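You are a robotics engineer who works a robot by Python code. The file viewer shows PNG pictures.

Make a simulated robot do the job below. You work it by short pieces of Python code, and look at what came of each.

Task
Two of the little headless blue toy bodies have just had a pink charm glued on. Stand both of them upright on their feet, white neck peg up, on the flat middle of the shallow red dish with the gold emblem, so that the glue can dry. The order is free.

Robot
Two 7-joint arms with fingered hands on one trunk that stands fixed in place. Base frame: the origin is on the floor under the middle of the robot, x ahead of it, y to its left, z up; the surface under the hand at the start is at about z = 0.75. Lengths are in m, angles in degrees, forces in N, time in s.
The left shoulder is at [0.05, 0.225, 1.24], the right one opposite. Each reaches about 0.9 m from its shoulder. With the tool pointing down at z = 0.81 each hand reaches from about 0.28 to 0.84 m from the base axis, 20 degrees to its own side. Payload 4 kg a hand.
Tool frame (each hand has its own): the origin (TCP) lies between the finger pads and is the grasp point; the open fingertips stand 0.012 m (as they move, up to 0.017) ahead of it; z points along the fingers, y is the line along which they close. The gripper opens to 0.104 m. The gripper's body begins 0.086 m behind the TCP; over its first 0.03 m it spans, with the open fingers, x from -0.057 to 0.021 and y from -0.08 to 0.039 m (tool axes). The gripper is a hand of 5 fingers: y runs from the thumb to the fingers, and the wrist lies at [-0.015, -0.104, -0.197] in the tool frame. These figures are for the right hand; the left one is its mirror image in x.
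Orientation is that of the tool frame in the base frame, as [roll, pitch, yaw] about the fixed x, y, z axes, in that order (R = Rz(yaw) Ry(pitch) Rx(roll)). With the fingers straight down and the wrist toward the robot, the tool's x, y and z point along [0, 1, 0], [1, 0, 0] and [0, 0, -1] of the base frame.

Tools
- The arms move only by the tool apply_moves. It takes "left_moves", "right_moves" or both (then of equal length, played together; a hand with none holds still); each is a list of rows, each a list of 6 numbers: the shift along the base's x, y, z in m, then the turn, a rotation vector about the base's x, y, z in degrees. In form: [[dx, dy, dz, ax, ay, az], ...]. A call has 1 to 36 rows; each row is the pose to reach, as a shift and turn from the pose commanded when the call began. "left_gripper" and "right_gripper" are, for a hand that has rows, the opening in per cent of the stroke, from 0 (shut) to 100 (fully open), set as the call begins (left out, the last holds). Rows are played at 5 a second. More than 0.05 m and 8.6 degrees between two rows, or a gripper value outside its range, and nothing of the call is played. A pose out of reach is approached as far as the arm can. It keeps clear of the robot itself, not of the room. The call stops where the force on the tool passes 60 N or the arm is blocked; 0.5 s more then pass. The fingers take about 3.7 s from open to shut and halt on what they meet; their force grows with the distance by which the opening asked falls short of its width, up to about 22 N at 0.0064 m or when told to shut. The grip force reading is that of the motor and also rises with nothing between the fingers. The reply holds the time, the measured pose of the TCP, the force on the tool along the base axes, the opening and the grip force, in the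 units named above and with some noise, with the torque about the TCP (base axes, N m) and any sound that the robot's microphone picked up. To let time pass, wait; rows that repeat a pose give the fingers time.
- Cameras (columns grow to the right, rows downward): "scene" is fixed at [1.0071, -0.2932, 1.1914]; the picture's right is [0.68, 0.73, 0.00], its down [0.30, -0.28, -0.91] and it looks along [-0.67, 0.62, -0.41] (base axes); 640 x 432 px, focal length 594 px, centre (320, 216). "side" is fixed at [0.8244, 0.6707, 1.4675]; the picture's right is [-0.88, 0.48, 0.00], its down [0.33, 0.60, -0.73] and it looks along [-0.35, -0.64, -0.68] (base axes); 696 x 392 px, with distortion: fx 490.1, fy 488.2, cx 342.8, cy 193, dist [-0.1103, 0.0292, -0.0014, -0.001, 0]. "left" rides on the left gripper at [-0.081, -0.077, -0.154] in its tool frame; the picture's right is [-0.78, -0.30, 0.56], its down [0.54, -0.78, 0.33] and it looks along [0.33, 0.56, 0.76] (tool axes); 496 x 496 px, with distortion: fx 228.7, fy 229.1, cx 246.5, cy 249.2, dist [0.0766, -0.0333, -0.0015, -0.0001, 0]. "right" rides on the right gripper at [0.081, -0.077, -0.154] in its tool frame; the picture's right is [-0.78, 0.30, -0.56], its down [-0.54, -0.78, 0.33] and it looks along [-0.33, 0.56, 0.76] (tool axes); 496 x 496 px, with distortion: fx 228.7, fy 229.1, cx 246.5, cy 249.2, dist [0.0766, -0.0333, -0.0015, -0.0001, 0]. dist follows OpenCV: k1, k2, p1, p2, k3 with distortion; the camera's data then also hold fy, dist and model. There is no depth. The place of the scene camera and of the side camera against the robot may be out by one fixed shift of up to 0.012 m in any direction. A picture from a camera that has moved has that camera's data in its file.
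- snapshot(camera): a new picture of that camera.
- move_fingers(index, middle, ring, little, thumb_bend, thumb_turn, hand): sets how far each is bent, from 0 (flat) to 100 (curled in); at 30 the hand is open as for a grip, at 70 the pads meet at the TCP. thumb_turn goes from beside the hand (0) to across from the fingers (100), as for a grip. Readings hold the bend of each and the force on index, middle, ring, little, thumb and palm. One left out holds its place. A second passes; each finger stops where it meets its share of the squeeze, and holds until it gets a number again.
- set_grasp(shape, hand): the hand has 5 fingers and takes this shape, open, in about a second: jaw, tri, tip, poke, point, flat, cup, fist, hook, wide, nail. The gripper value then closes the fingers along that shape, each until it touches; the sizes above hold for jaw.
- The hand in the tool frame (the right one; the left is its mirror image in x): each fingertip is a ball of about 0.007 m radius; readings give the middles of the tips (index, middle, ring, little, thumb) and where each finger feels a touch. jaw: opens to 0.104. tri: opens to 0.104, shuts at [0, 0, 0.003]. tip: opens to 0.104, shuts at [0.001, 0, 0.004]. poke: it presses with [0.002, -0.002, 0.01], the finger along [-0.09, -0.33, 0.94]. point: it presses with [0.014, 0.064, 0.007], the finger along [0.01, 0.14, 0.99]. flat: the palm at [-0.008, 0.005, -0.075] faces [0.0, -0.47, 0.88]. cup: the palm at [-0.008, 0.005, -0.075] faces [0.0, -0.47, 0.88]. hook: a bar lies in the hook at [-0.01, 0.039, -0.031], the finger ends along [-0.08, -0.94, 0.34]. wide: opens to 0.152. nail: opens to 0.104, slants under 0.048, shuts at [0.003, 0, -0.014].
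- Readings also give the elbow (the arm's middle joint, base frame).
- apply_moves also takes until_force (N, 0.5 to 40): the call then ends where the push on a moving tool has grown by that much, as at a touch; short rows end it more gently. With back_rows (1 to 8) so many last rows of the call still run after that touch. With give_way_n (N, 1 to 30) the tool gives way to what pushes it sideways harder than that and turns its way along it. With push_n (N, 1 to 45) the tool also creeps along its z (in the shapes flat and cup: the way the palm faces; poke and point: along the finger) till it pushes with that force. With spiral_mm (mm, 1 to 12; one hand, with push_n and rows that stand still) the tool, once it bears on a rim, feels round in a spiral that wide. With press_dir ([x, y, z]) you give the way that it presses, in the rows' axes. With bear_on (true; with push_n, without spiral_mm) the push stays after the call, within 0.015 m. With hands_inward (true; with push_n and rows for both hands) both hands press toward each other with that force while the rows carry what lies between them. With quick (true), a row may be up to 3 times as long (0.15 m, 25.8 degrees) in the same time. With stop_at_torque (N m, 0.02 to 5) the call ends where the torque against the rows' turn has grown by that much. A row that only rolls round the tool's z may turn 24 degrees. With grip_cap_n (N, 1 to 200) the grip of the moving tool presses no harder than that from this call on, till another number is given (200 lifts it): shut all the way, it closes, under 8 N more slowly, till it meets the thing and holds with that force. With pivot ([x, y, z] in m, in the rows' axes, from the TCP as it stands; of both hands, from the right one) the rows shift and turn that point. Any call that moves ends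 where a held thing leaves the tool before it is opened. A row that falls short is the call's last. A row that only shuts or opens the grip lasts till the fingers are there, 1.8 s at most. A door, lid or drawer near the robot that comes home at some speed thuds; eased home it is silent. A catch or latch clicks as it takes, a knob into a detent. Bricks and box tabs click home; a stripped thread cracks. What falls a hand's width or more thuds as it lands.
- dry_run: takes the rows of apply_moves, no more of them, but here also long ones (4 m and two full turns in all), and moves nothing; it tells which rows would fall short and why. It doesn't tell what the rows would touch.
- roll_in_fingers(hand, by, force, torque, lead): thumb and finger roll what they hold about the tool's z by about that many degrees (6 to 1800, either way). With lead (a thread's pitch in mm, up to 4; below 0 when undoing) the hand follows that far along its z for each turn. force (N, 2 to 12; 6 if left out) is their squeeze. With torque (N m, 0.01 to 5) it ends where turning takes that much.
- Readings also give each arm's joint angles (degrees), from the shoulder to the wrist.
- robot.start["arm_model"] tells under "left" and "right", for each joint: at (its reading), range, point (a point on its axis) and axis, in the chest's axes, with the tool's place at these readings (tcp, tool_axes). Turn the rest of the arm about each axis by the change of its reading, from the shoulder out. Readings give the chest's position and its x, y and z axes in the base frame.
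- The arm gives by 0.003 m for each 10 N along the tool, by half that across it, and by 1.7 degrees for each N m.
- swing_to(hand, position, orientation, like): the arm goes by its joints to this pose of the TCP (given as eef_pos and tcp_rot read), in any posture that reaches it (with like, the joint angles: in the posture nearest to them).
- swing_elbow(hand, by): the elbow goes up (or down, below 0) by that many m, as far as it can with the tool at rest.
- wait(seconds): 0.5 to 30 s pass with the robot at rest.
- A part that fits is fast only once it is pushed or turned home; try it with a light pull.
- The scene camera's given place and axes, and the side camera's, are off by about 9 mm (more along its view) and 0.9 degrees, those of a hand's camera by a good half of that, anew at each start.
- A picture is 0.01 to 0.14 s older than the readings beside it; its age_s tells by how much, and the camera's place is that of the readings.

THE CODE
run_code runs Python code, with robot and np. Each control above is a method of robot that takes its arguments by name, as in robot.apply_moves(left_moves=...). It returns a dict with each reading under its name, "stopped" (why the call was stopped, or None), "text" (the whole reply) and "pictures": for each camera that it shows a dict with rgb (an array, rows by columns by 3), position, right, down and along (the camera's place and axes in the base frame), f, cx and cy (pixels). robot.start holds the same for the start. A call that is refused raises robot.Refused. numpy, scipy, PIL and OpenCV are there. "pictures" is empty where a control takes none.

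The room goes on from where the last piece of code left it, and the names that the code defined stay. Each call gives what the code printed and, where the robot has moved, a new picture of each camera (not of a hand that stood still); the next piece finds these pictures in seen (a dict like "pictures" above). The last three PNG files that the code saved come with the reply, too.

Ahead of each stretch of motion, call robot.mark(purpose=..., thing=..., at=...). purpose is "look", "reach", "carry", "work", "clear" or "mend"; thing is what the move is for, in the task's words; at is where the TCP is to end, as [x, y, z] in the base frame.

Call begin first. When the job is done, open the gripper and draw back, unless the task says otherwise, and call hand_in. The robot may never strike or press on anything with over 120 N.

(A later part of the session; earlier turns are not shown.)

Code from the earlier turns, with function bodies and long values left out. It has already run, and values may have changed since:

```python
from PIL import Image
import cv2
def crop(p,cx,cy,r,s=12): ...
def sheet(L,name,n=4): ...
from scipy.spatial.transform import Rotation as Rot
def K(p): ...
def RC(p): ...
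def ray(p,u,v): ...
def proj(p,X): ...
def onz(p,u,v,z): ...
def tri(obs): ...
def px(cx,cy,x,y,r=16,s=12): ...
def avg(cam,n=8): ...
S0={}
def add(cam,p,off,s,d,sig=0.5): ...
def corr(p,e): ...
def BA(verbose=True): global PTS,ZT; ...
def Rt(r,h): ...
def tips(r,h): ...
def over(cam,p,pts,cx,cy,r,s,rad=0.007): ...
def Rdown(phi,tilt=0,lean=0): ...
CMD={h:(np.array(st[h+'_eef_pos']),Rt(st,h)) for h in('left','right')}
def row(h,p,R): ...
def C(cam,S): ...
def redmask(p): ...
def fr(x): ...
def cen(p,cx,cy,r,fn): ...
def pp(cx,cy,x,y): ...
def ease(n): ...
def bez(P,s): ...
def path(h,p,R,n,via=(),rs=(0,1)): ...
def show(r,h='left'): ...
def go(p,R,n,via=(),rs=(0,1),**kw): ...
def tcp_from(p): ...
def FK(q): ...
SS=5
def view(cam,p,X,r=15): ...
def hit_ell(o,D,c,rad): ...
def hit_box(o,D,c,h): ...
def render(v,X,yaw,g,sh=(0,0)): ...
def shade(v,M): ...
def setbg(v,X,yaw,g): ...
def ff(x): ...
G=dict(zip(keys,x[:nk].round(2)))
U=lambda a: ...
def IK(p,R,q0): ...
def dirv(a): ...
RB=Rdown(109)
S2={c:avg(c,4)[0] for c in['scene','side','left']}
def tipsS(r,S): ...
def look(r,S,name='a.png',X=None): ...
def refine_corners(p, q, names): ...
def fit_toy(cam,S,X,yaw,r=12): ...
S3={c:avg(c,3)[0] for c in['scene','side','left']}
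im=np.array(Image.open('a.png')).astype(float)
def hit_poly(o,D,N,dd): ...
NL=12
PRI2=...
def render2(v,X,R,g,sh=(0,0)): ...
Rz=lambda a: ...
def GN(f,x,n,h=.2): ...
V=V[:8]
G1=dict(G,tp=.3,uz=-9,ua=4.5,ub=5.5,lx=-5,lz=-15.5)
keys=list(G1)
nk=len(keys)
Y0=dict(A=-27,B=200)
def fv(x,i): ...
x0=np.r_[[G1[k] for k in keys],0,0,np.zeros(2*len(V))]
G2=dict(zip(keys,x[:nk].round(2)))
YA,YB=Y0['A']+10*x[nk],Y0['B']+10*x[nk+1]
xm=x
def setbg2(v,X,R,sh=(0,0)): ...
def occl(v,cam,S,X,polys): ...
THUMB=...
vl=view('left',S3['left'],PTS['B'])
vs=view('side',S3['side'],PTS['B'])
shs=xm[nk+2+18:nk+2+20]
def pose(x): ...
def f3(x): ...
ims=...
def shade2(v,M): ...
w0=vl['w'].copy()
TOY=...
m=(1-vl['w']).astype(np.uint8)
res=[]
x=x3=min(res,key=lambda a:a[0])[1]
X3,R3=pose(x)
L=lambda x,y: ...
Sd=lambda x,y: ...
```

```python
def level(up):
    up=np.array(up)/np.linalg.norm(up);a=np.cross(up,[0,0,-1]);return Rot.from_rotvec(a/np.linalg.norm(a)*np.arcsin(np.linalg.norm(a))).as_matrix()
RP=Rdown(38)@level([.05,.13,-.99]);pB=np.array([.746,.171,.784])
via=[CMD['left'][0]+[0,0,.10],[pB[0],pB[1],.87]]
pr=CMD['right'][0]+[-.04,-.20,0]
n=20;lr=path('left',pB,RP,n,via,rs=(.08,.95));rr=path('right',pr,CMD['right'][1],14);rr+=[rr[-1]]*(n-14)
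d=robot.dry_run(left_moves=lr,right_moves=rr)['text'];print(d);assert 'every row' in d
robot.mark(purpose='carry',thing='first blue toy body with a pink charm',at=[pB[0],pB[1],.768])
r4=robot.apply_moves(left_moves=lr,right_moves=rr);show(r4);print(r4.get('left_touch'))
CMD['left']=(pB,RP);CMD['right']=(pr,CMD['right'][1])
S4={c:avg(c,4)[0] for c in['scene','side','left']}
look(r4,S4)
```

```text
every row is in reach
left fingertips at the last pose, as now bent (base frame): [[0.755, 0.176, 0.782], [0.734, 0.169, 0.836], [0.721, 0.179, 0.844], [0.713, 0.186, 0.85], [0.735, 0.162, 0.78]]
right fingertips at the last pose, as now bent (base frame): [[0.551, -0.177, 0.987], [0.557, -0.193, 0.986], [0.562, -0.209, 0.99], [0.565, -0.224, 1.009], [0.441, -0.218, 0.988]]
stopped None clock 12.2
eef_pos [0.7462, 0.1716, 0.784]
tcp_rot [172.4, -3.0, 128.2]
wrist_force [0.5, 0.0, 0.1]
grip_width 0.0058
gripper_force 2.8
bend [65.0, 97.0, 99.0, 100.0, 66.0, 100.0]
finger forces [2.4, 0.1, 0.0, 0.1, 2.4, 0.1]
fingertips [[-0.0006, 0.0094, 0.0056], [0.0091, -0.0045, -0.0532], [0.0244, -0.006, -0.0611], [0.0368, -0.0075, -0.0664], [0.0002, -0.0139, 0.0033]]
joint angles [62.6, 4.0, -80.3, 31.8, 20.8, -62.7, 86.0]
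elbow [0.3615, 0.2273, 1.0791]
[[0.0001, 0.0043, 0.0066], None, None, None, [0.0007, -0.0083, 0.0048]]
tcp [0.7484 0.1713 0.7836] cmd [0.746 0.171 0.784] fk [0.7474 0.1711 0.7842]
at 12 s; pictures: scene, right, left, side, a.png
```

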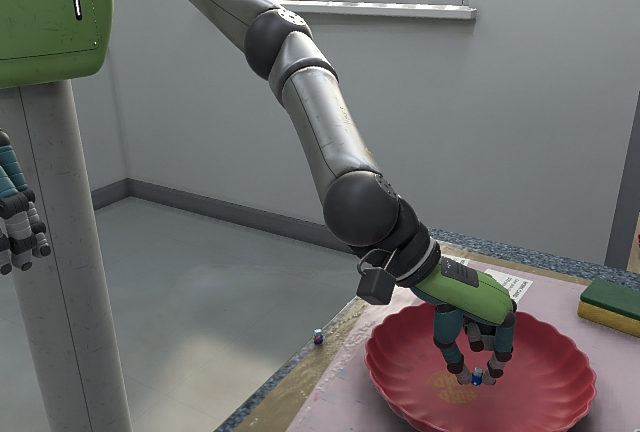

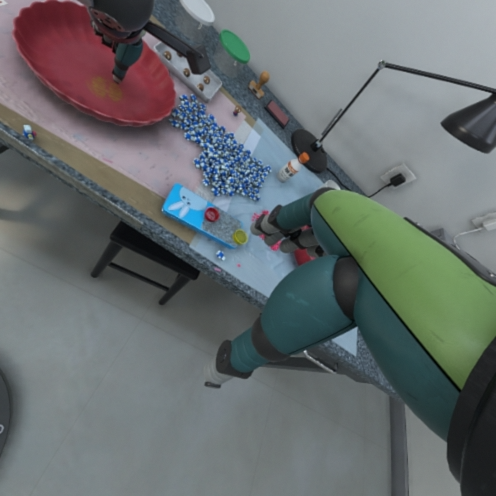

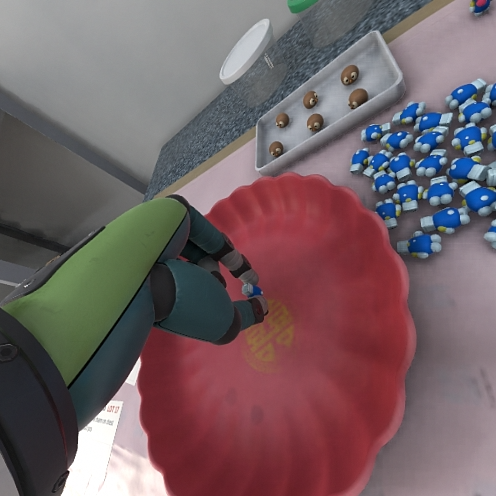

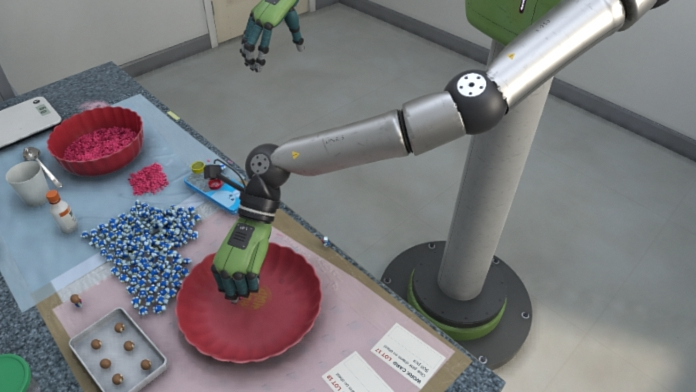

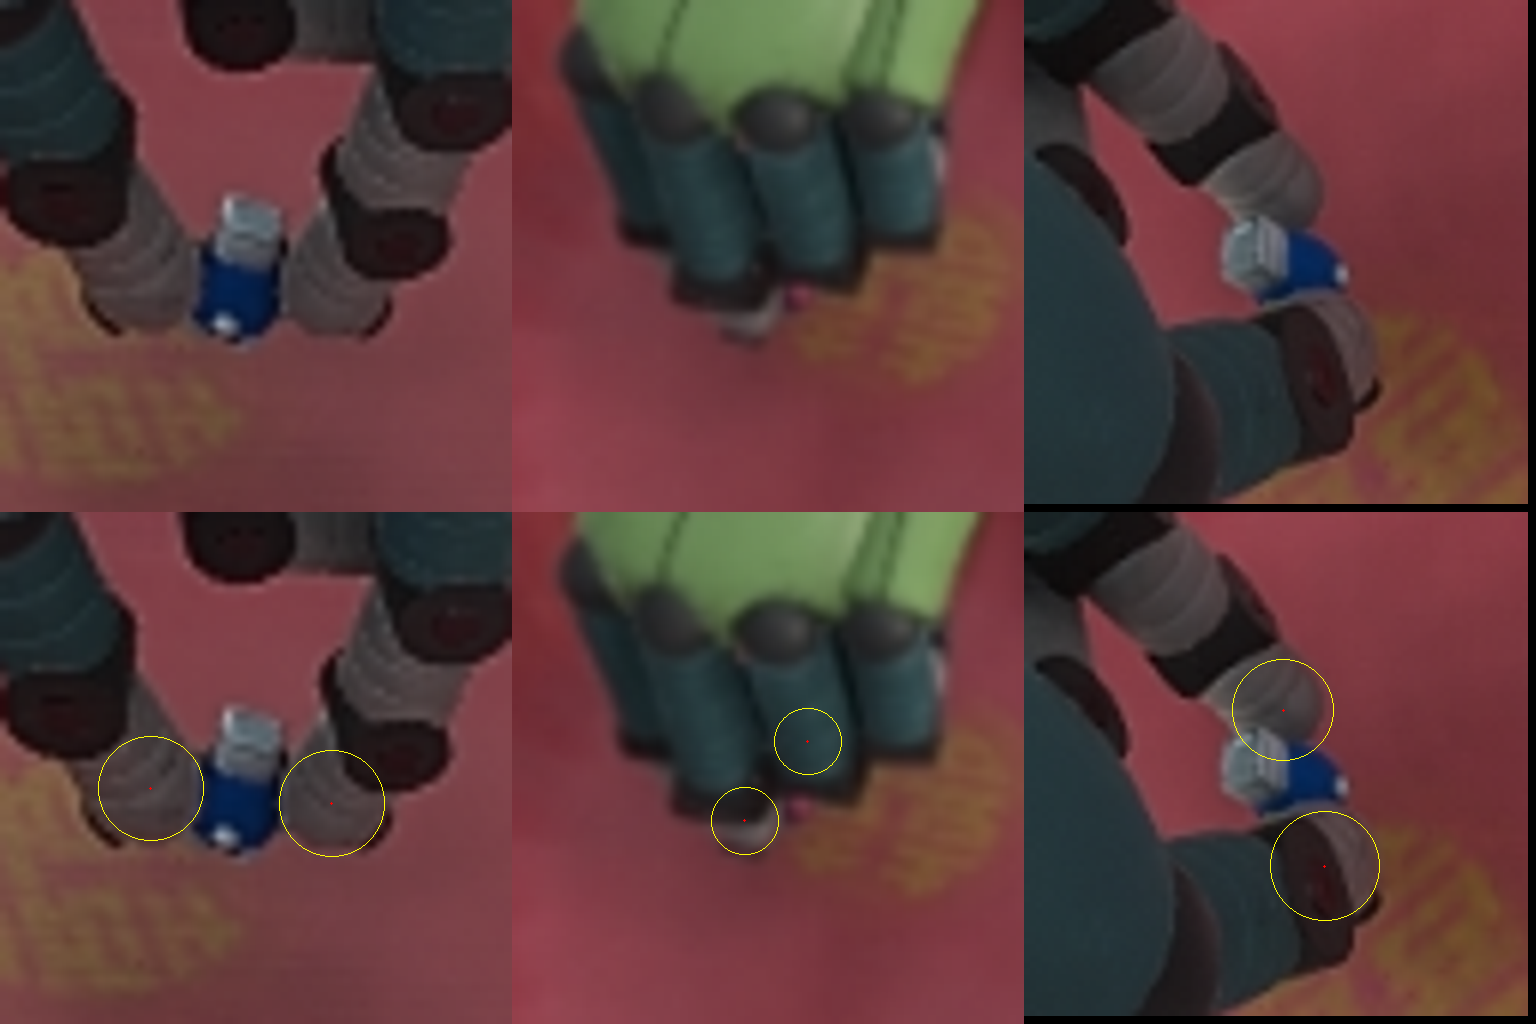

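```python
sheet([crop(S4['scene'],477,378,16,22),crop(S4['left'],256,291,16,22),crop(S4['left'],436,226,32,11),crop(S4['left'],262,372,58,6)],'a.png',2)
im=np.array(Image.open('a.png')).astype(float);Image.fromarray(np.clip(255*(im/200)**.8,0,255).astype(np.uint8)).save('a.png')
```

```text
at 12 s; pictures: a.png
```

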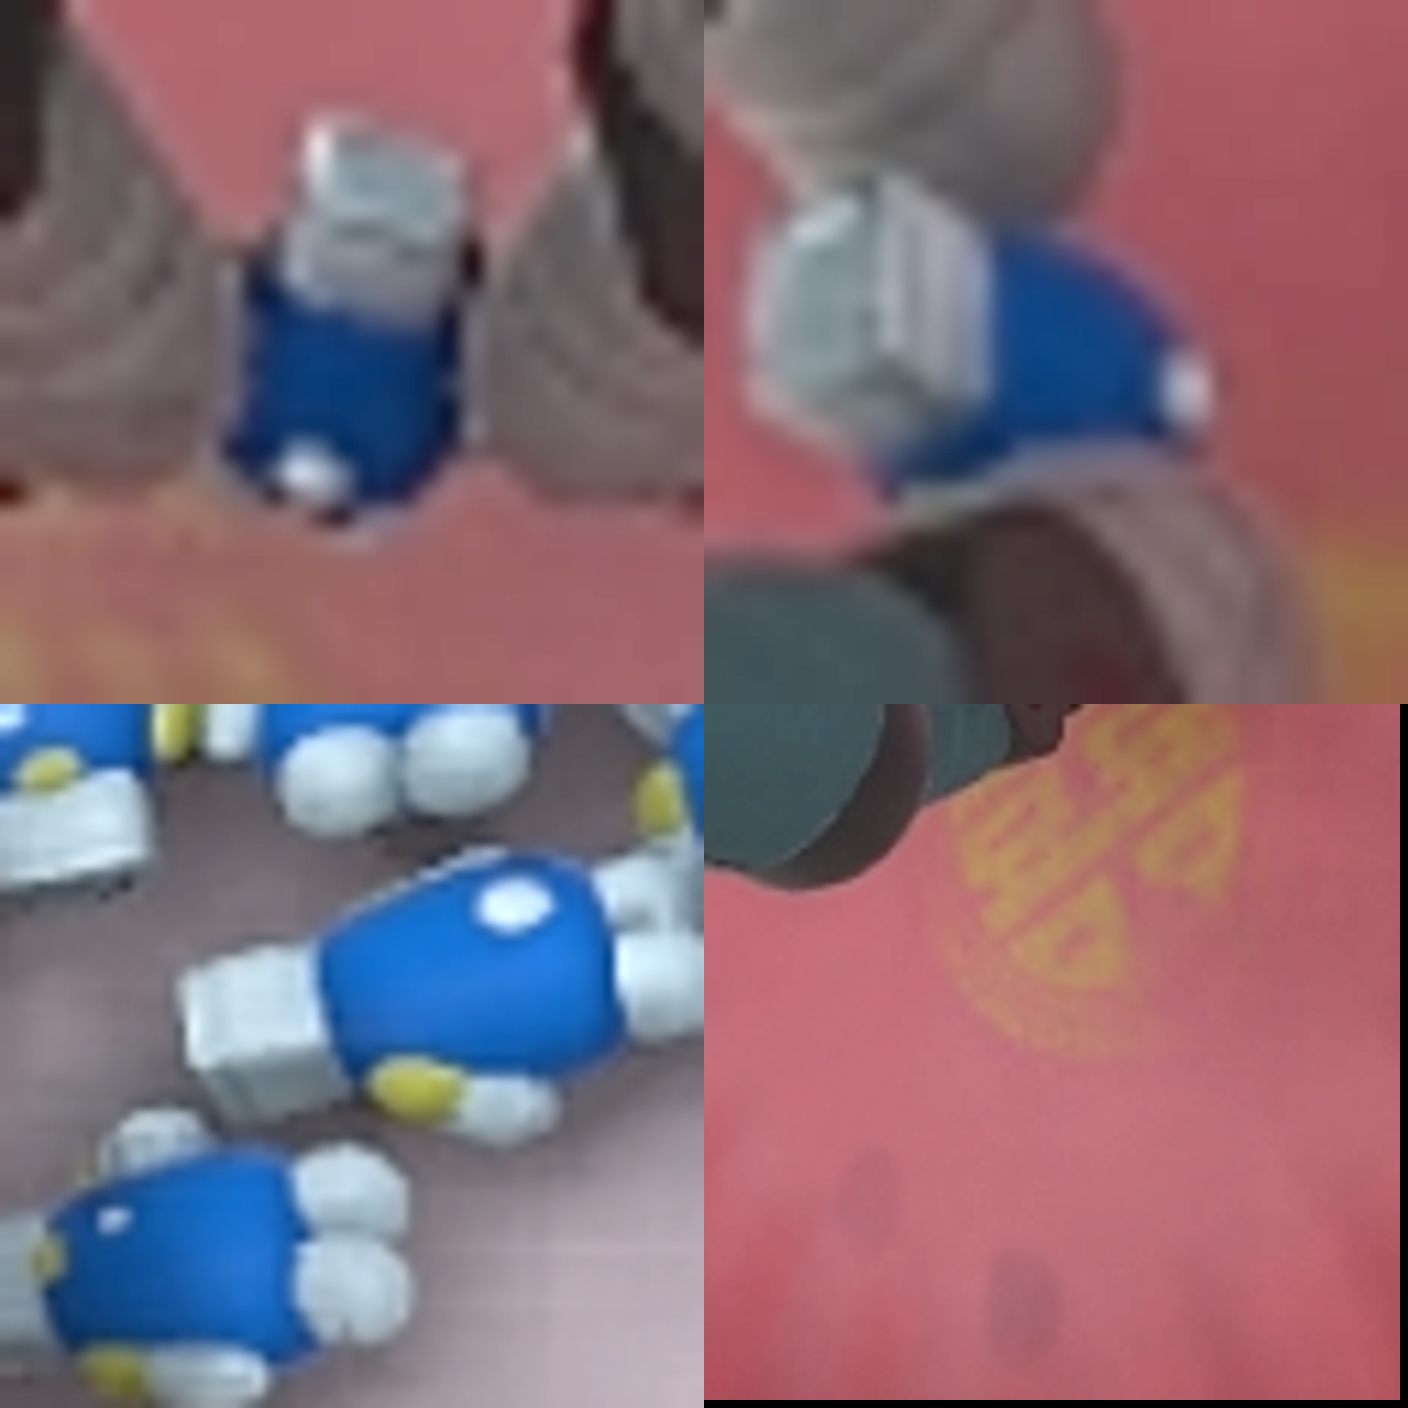

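```python
Sc=lambda x,y:(461+x/22-.5,362+y/22-.5)
tp=tri([(C('left',S4),*L(118,305)),(C('scene',S4),*Sc(388,172))]);tl=tri([(C('left',S4),*L(482,387)),(C('scene',S4),*Sc(310,470))]);pb=tri([(C('left',S4),*L(287,320)),(C('scene',S4),*Sc(358,313))])
print(tp,tl,pb,(tp[0]-tl[0])*1e3,(tp[0]-pb[0])*1e3)
X4=tp[0]
vl=view('left',S4['left'],X4);vl['gain']=.8;vc=view('scene',S4['scene'],X4);vc['gain']=.8
TH=THUMB+[0,-1];TOY=np.array([(40,280),(95,205),(190,170),(290,225),(370,225),(460,290),(515,380),(500,460),(370,465),(210,535),(150,490),(50,410)])/22+[240,275]
occl(vl,'left',S4,X4,[TH,TOY]);vl['bg']=cv2.inpaint(vl['img'].astype(np.uint8),(1-vl['w']).astype(np.uint8),2,cv2.INPAINT_NS).astype(float);occl(vl,'left',S4,X4,[TH])
TOYc=np.array([(305,110),(465,150),(490,260),(470,440),(400,530),(330,540),(220,470),(240,260),(280,230)])/22+[461,362]
occl(vc,'scene',S4,X4,[TOYc]);vc['bg']=cv2.inpaint(vc['img'].astype(np.uint8),(1-vc['w']).astype(np.uint8),2,cv2.INPAINT_NS).astype(float)
occl(vc,'scene',S4,X4,[np.array(a)/22+[461,362] for a in([(0,0),(230,250),(235,400),(200,460),(0,480)],[(700,0),(480,290),(475,420),(520,480),(700,500)])])
vl['pri']=V[8][1]['c']*1.3;vl['lam']=15;vc['pri']=V[8][1]['c']*1.3;vc['lam']=15
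def pose4(x): return X4+x[:3]*1e-3,Rot.from_rotvec([x[3]*8,x[4]*8,0],degrees=True).as_matrix()@Rz(112+x[5]*10)
def f4(x):
    X,R=pose4(x);return np.r_[shade2(vl,render2(vl,X,R,G2,x[6:8]))[1],shade2(vc,render2(vc,X,R,G2))[1],x[6:8]/.7]
for ini in([0]*8,[0,0,0,1,1,0,0,0],[0,0,0,-1,-1,0,0,0]):
    x,c_,sd=GN(f4,np.array(ini,float),20);X,R4=pose4(x);print(x,c_,'up',R4[:,2],'tool',RP.T@R4[:,2],'feet',X-R4[:,2]*.021)
sheet([U(vl['img']*1.3),U(1.3*shade2(vl,render2(vl,X,R4,G2,x[6:8]))[0]),U(vc['img']*1.3),U(1.3*shade2(vc,render2(vc,X,R4,G2))[0])],'a.png')
# dish floor height by matching the emblem between views
def ortho(q,z,c=(.721,.168),r=.035,n=140):
    g=np.linspace(-r,r,n);xx,yy=np.meshgrid(c[0]+g,c[1]+g);u=proj(q,np.c_[xx.ravel(),yy.ravel(),np.full(n*n,z)]).astype(np.float32).reshape(n,n,2)
    return cv2.remap(q['rgb'],u[...,0],u[...,1],cv2.INTER_CUBIC).astype(float)
def gold(a): return (a[...,1]-a[...,2])/(a.sum(-1)+1)
for z in np.arange(.748,.759,.001):
    o=[ortho(q,z) for q in(C('scene',S0),C('side',S0),C('right',S0),C('left',S4))];m=o[3][...,0]>1.25*o[3][...,1]+5;g=[gold(a) for a in o]
    print(round(z,3),[round(np.corrcoef(g[i][m],g[j][m])[0,1],2) for i,j in[(0,1),(0,2),(1,2),(3,1),(3,0),(3,2)]])
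```

```text
(array([0.7467, 0.1722, 0.7892]), [array([0.1, 0.1]), array([ 0.1, -0.1])]) (array([0.7482, 0.1657, 0.7762]), [array([0.5, 0.3]), array([ 0.3, -0.3])]) (array([0.7481, 0.1688, 0.7838]), [array([0.5, 0.3]), array([ 0.3, -0.3])]) [-1.5005  6.4552 13.0583] [-1.3457  3.3646  5.4612]
[-1.5832  2.1791 -2.1549 -0.273   0.5574  0.3455 -0.2544  2.5665] 1359.1633259783348 up [0.0777 0.0381 0.9962] tool [ 0.0317  0.2136 -0.9764] feet [0.7435 0.1736 0.7661]
[-1.565   2.1598 -2.1064 -0.3038  0.5686  0.391  -0.2554  2.5359] 1361.045335212935 up [0.0793 0.0424 0.996 ] tool [ 0.0341  0.2174 -0.9755] feet [0.7435 0.1735 0.7662]
[-1.419   1.8594 -1.869  -0.2867  0.5656  0.3813 -0.142   2.3664] 1361.920282241137 up [0.0789 0.04   0.9961] tool [ 0.0325  0.2156 -0.9759] feet [0.7437 0.1732 0.7664]
0.748 [np.float64(0.7), np.float64(0.73), np.float64(0.9), np.float64(0.74), np.float64(0.79), np.float64(0.84)]
0.749 [np.float64(0.8), np.float64(0.81), np.float64(0.94), np.float64(0.8), np.float64(0.83), np.float64(0.87)]
0.75 [np.float64(0.89), np.float64(0.88), np.float64(0.97), np.float64(0.86), np.float64(0.87), np.float64(0.9)]
0.751 [np.float64(0.95), np.float64(0.94), np.float64(0.99), np.float64(0.9), np.float64(0.9), np.float64(0.92)]
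0.752 [np.float64(0.98), np.float64(0.97), np.float64(0.99), np.float64(0.92), np.float64(0.91), np.float64(0.92)]
0.753 [np.float64(0.95), np.float64(0.96), np.float64(0.99), np.float64(0.92), np.float64(0.92), np.float64(0.92)]
0.754 [np.float64(0.89), np.float64(0.91), np.float64(0.97), np.float64(0.9), np.float64(0.91), np.float64(0.9)]
0.755 [np.float64(0.8), np.float64(0.84), np.float64(0.94), np.float64(0.87), np.float64(0.89), np.float64(0.88)]
0.756 [np.float64(0.71), np.float64(0.76), np.float64(0.91), np.float64(0.82), np.float64(0.86), np.float64(0.84)]
0.757 [np.float64(0.62), np.float64(0.68), np.float64(0.87), np.float64(0.76), np.float64(0.83), np.float64(0.8)]
0.758 [np.float64(0.54), np.float64(0.59), np.float64(0.83), np.float64(0.7), np.float64(0.79), np.float64(0.75)]
0.759 [np.float64(0.46), np.float64(0.51), np.float64(0.78), np.float64(0.64), np.float64(0.76), np.float64(0.71)]
at 12 s; pictures: a.png
```

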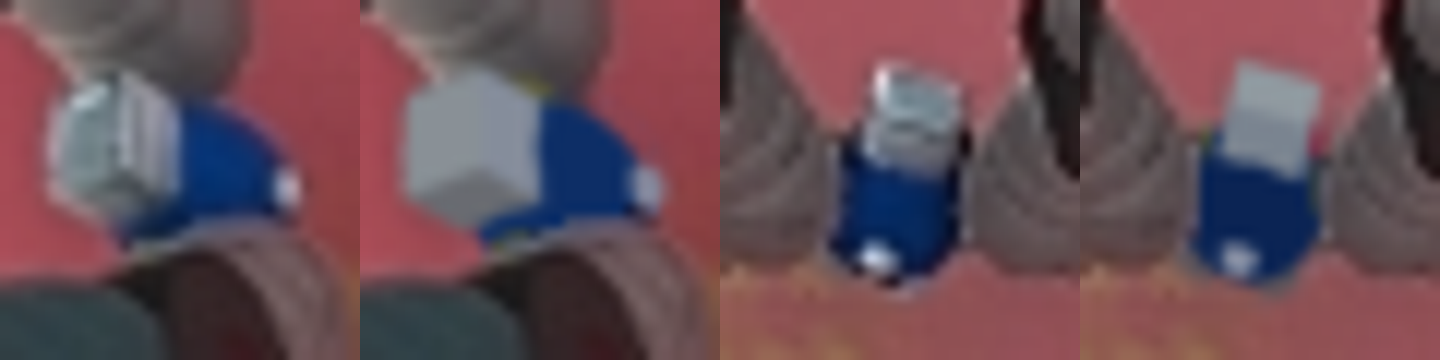

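```python
RP2=Rdown(38)@level([.065,.175,-.98])
p1=pB+[0,0,-.0135];rows=path('left',p1,RP2,5)+[row('left',p1+[0,0,-.0006*k],RP2) for k in range(1,9)]
r5=robot.apply_moves(left_moves=rows,until_force=0.8);show(r5);print(r5.get('left_touch'),r5['text'][:300])
S5={c:avg(c,4)[0] for c in['scene','side','left']}
look(r5,S5)
sheet([crop(S4['scene'],477,378,16,22),crop(S5['scene'],475,392,16,22),crop(S4['left'],256,291,16,22),crop(S5['left'],256,291,16,22)],'b.png',2)
```

```text
stopped stopped in row 11 (left hand): the force on the tool changed by as much as was asked; the commanded pose now lies on the row's line, as far along as the tool got clock 14.8
eef_pos [0.7476, 0.1697, 0.7683]
tcp_rot [169.8, -3.7, 128.4]
wrist_force [-0.4, -0.2, 0.6]
grip_width 0.0071
gripper_force 3.2
bend [67.0, 97.0, 99.0, 100.0, 66.0, 100.0]
finger forces [3.0, 0.0, 0.0, 0.1, 3.2, 0.1]
fingertips [[-0.0002, 0.0095, 0.0039], [0.0091, -0.0045, -0.0532], [0.0244, -0.006, -0.0611], [0.0368, -0.0075, -0.0664], [0.0002, -0.0139, 0.0033]]
joint angles [61.4, 1.2, -81.8, 27.0, 17.6, -60.6, 88.5]
elbow [0.3605, 0.2097, 1.0748]
[[0.0001, 0.0046, 0.0056], None, None, None, [0.0011, -0.008, 0.0048]] clock: 14.8
left_eef_pos: [0.7476, 0.1697, 0.7683]
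left_tcp_rot: [169.8, -3.7, 128.4]
left_wrist_force: [-0.4, -0.2, 0.6]
left_wrist_torque: [0.01, 0.01, 0.01]
left_grip_width: 0.0071
left_gripper_force: 3.2
left_shape: tip
left_bend: [67.0, 97.0, 99.0, 100.0, 66.0, 100.0]
left_finger forces: [3.0, 
tcp [0.7479 0.1695 0.7677] cmd [0.746 0.171 0.784] fk [0.7462 0.1713 0.7687]
at 15 s; pictures: scene, left, side, a.png, b.png
```

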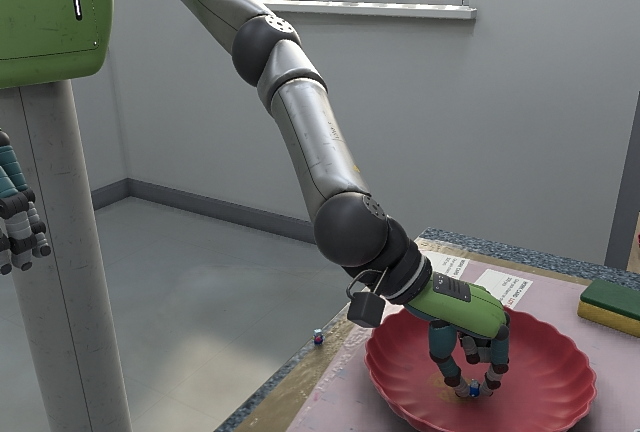

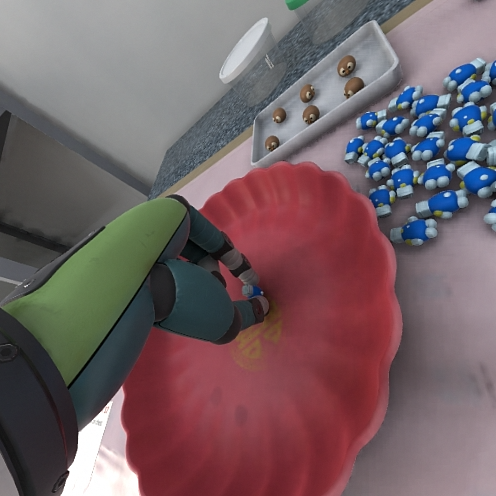

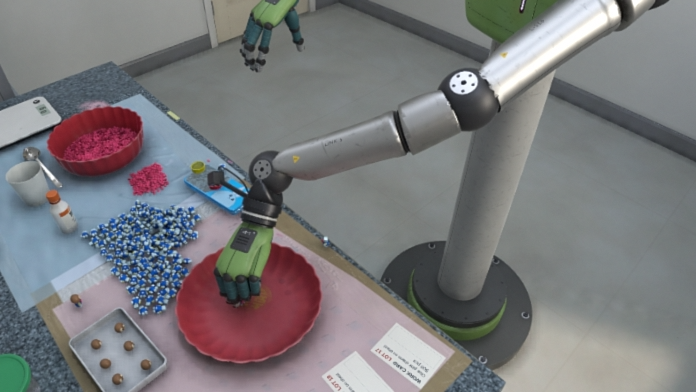

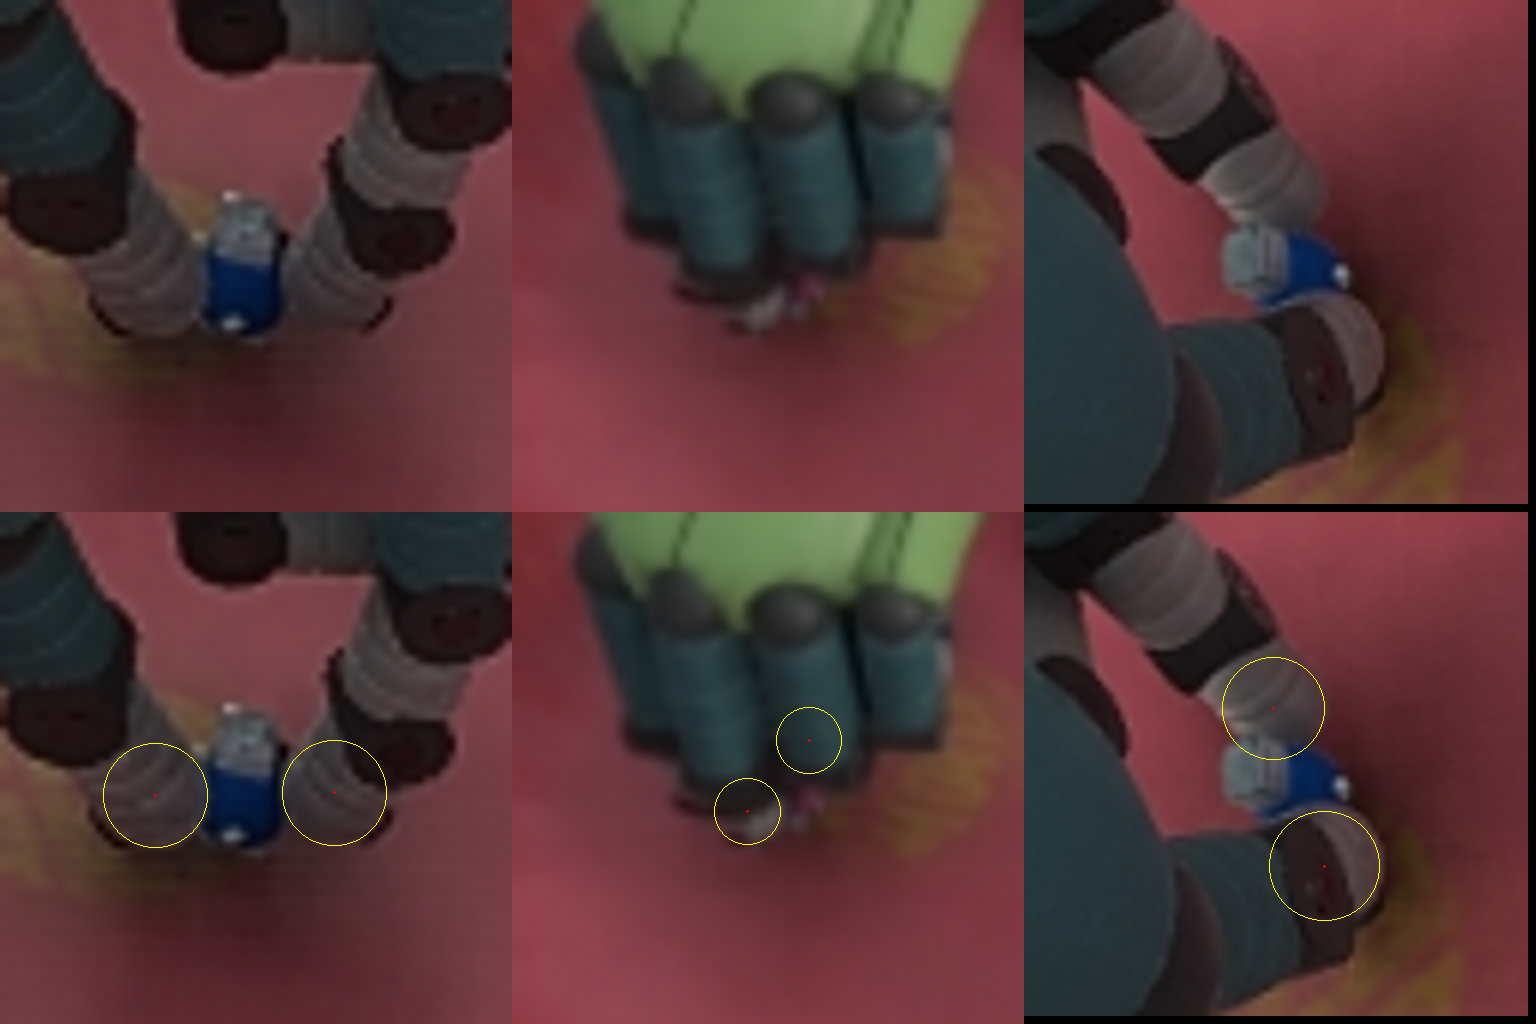

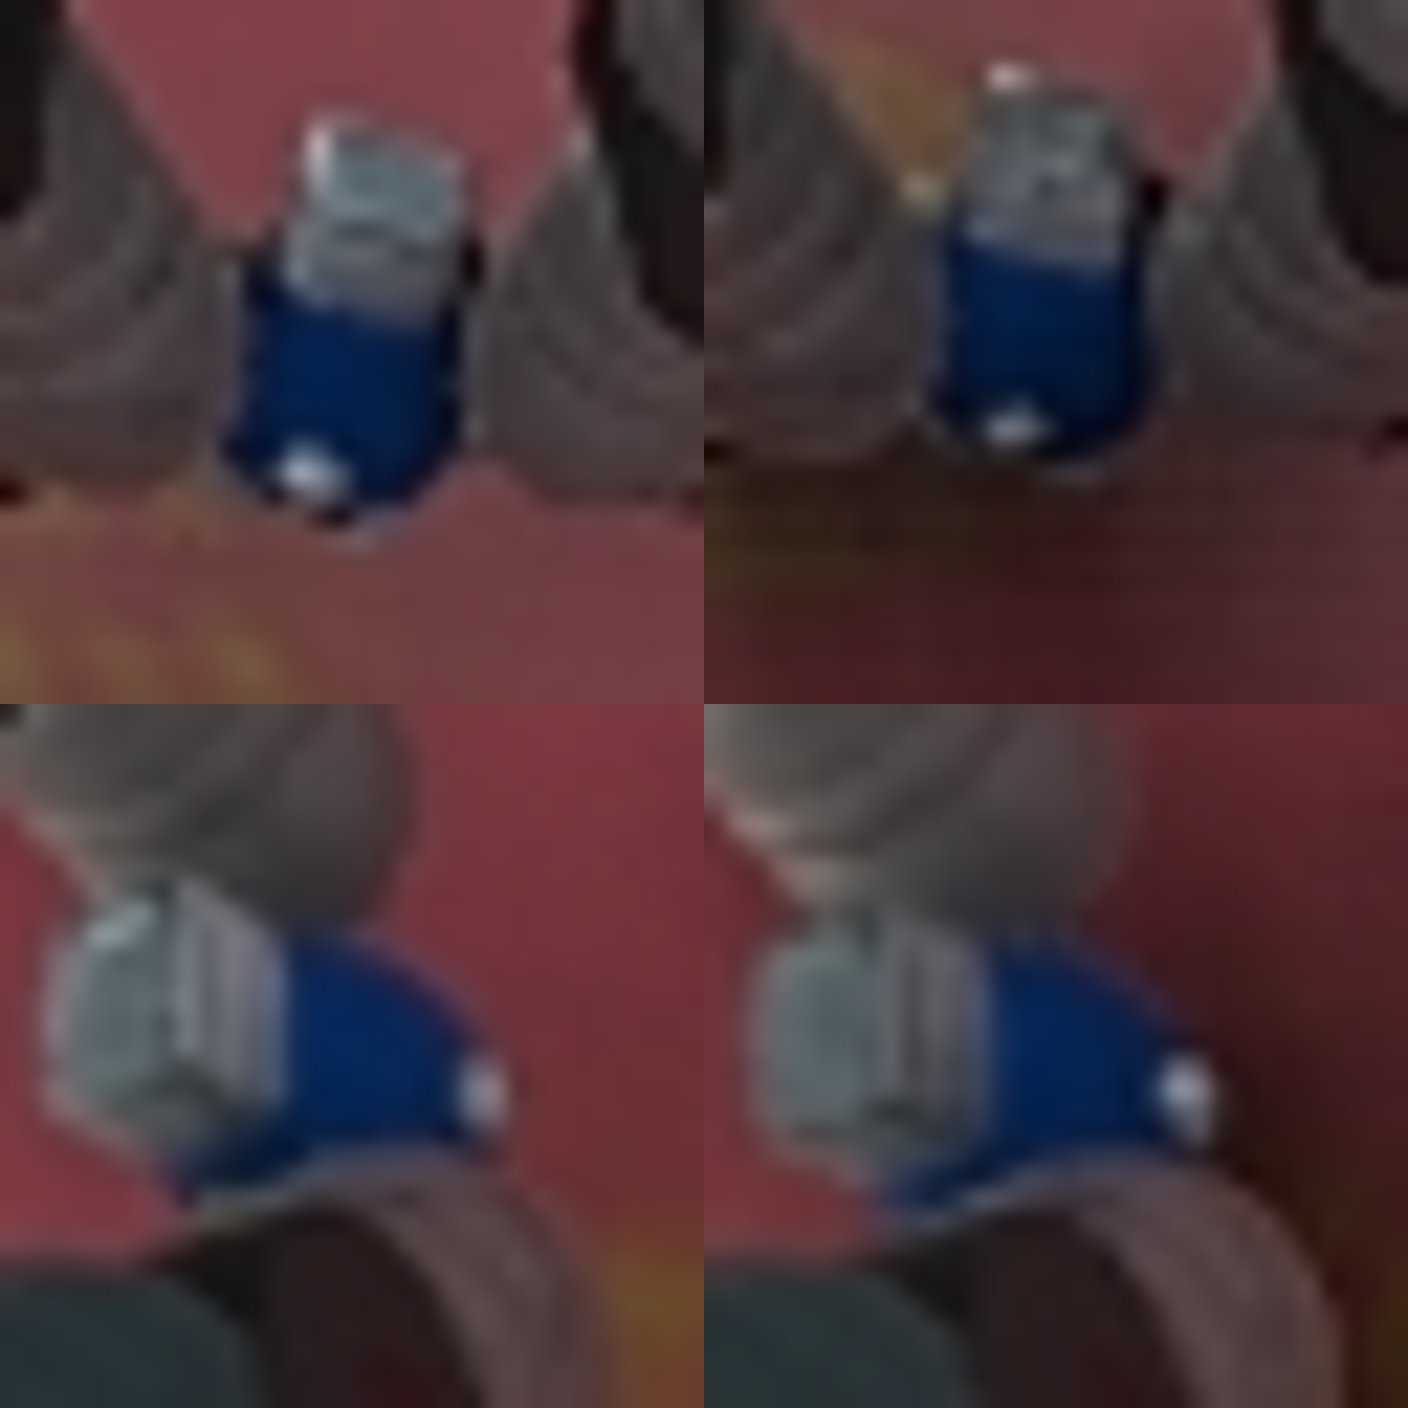

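```python
CMD['left']=(np.array([pB[0],pB[1],.768]),RP2)
robot.mark(purpose='clear',thing='first blue toy body with a pink charm',at=[pB[0],pB[1],.82])
r6=robot.apply_moves(left_moves=[[0]*6],left_gripper=30);show(r6)
S6={c:avg(c,3)[0] for c in['scene','side','left']}
look(r6,S6)
```

```text
stopped None clock 16.6
eef_pos [0.7467, 0.171, 0.7695]
tcp_rot [169.9, -3.7, 128.4]
wrist_force [-0.8, 0.1, 3.8]
grip_width 0.0368
gripper_force 0.0
bend [57.0, 93.0, 95.0, 97.0, 53.0, 100.0]
finger forces [0.0, 0.0, 0.0, 0.0, 3.5, 0.0]
fingertips [[0.0, 0.0232, 0.0038], [0.0077, -0.0038, -0.0477], [0.0254, -0.0081, -0.0558], [0.0371, -0.0083, -0.0633], [0.0001, -0.0282, 0.002]]
joint angles [61.5, 1.3, -81.7, 27.2, 17.8, -60.7, 88.3]
elbow [0.3588, 0.2115, 1.0728]
tcp [0.7464 0.1691 0.7699] cmd [0.746 0.171 0.768] fk [0.7465 0.1709 0.7698]
at 17 s; pictures: scene, left, side, a.png
```

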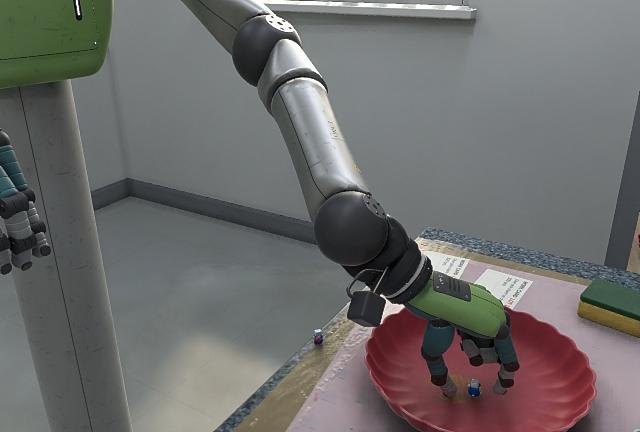

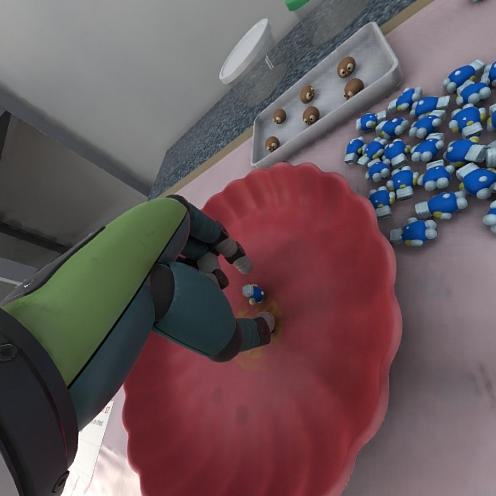

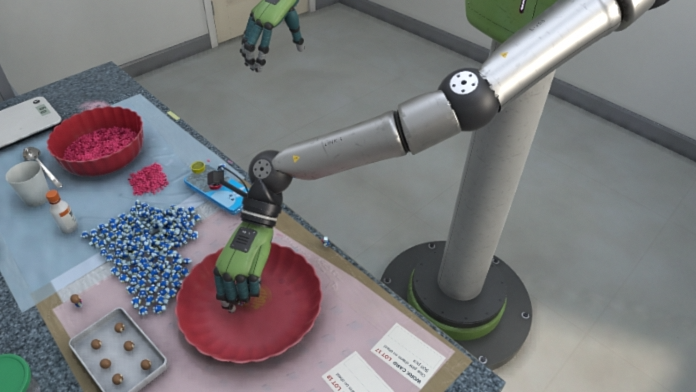

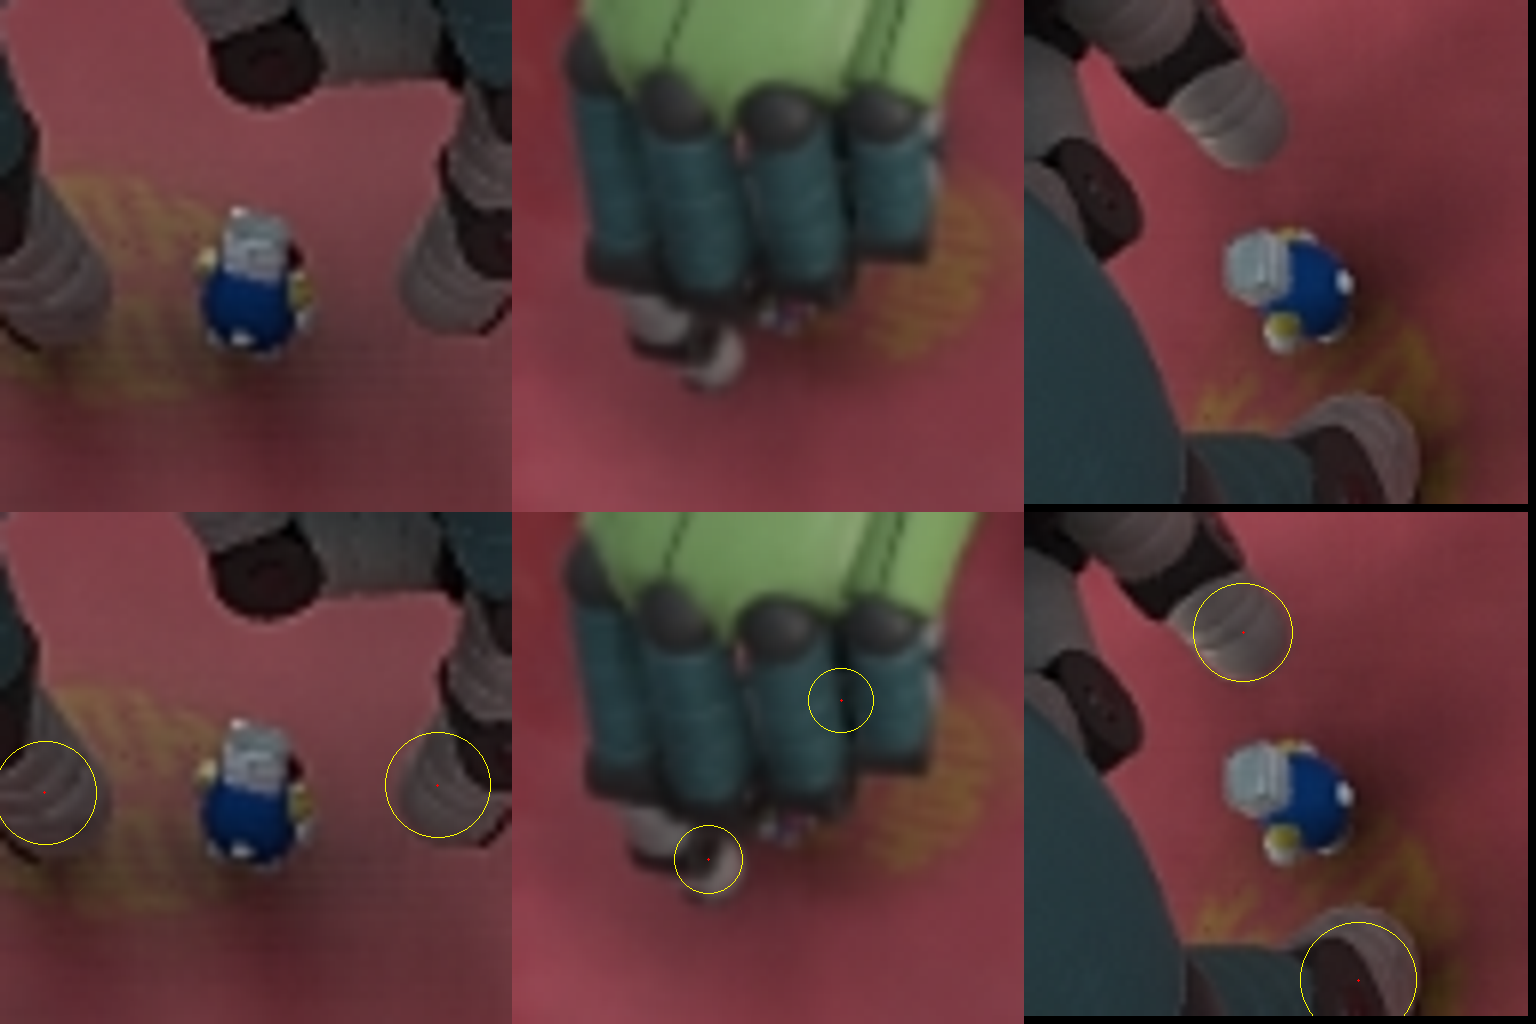

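```python
print(r6.get('left_touch'))
if r6.get('left_touch') and r6['left_touch'][4]: print(Rt(r6,'left')@r6['left_touch'][4]+r6['left_eef_pos'])
RA=Rdown(63.5);gA=PTS['A']+.0007*dirv(63.5);pA=np.array([gA[0],gA[1],.768]);s0=CMD['left'][0]
via=[s0+[0,0,.065],s0+[0,0,.085],pA+[0,0,.085],pA+[0,0,.055]]
d=robot.dry_run(left_moves=path('left',pA,RA,22,via,(.1,.8)))['text'];print(d);assert 'every row' in d
robot.mark(purpose='reach',thing='second blue toy body with a pink charm',at=[float(gA[0]),float(gA[1]),.764])
r7=go(pA,RA,22,via,(.1,.8))
S7={c:avg(c,4)[0] for c in['scene','side','left']}
look(r7,S7)
u7,yw,ims=fit_toy('left',S7,PTS['A'],-26.5);a,b=tcp_from(S7['left']);print(u7,yw)
for z in(.769,.770,.771,.772): print(z,b.T@(onz(C('left',S7),*u7,z)-a)*1e3)
sheet([crop(S7['scene'],474,388,16),crop(S7['side'],243,298,16)]+ims,'b.png')
```

```text
[None, None, None, None, [-0.0035, -0.0305, 0.011]]
[0.7262 0.1516 0.7531]
every row is in reach
left fingertips at the last pose, as now bent (base frame): [[0.565, 0.138, 0.765], [0.546, 0.118, 0.817], [0.53, 0.123, 0.825], [0.519, 0.127, 0.832], [0.543, 0.093, 0.767]]
stopped None clock 21.3
eef_pos [0.5537, 0.1162, 0.7678]
tcp_rot [179.8, -0.2, 153.5]
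wrist_force [-0.8, -0.2, 0.1]
grip_width 0.0345
gripper_force 0.0
bend [58.0, 93.0, 95.0, 96.0, 56.0, 100.0]
finger forces [0.0, 0.1, 0.0, 0.1, 0.1, 0.0]
fingertips [[0.0, 0.0219, 0.0042], [0.0084, -0.0043, -0.047], [0.0248, -0.0067, -0.0553], [0.0362, -0.0083, -0.0622], [-0.0008, -0.0239, 0.0034]]
joint angles [48.5, 15.4, -74.8, 76.9, 19.2, -102.9, 120.1]
elbow [0.307, 0.3012, 1.0155]
tcp [0.5544 0.117  0.7669] cmd [0.5548 0.1183 0.768 ] fk [0.5536 0.1168 0.768 ]
[248.3426 285.8468] -26.87901919694584
0.769 [ 0.2675  2.0339 -2.1413]
0.77 [-0.2454  1.5117 -3.1431]
0.771 [-0.7584  0.9895 -4.145 ]
0.772 [-1.2714  0.4673 -5.1469]
at 21 s; pictures: scene, left, side, a.png, b.png
```

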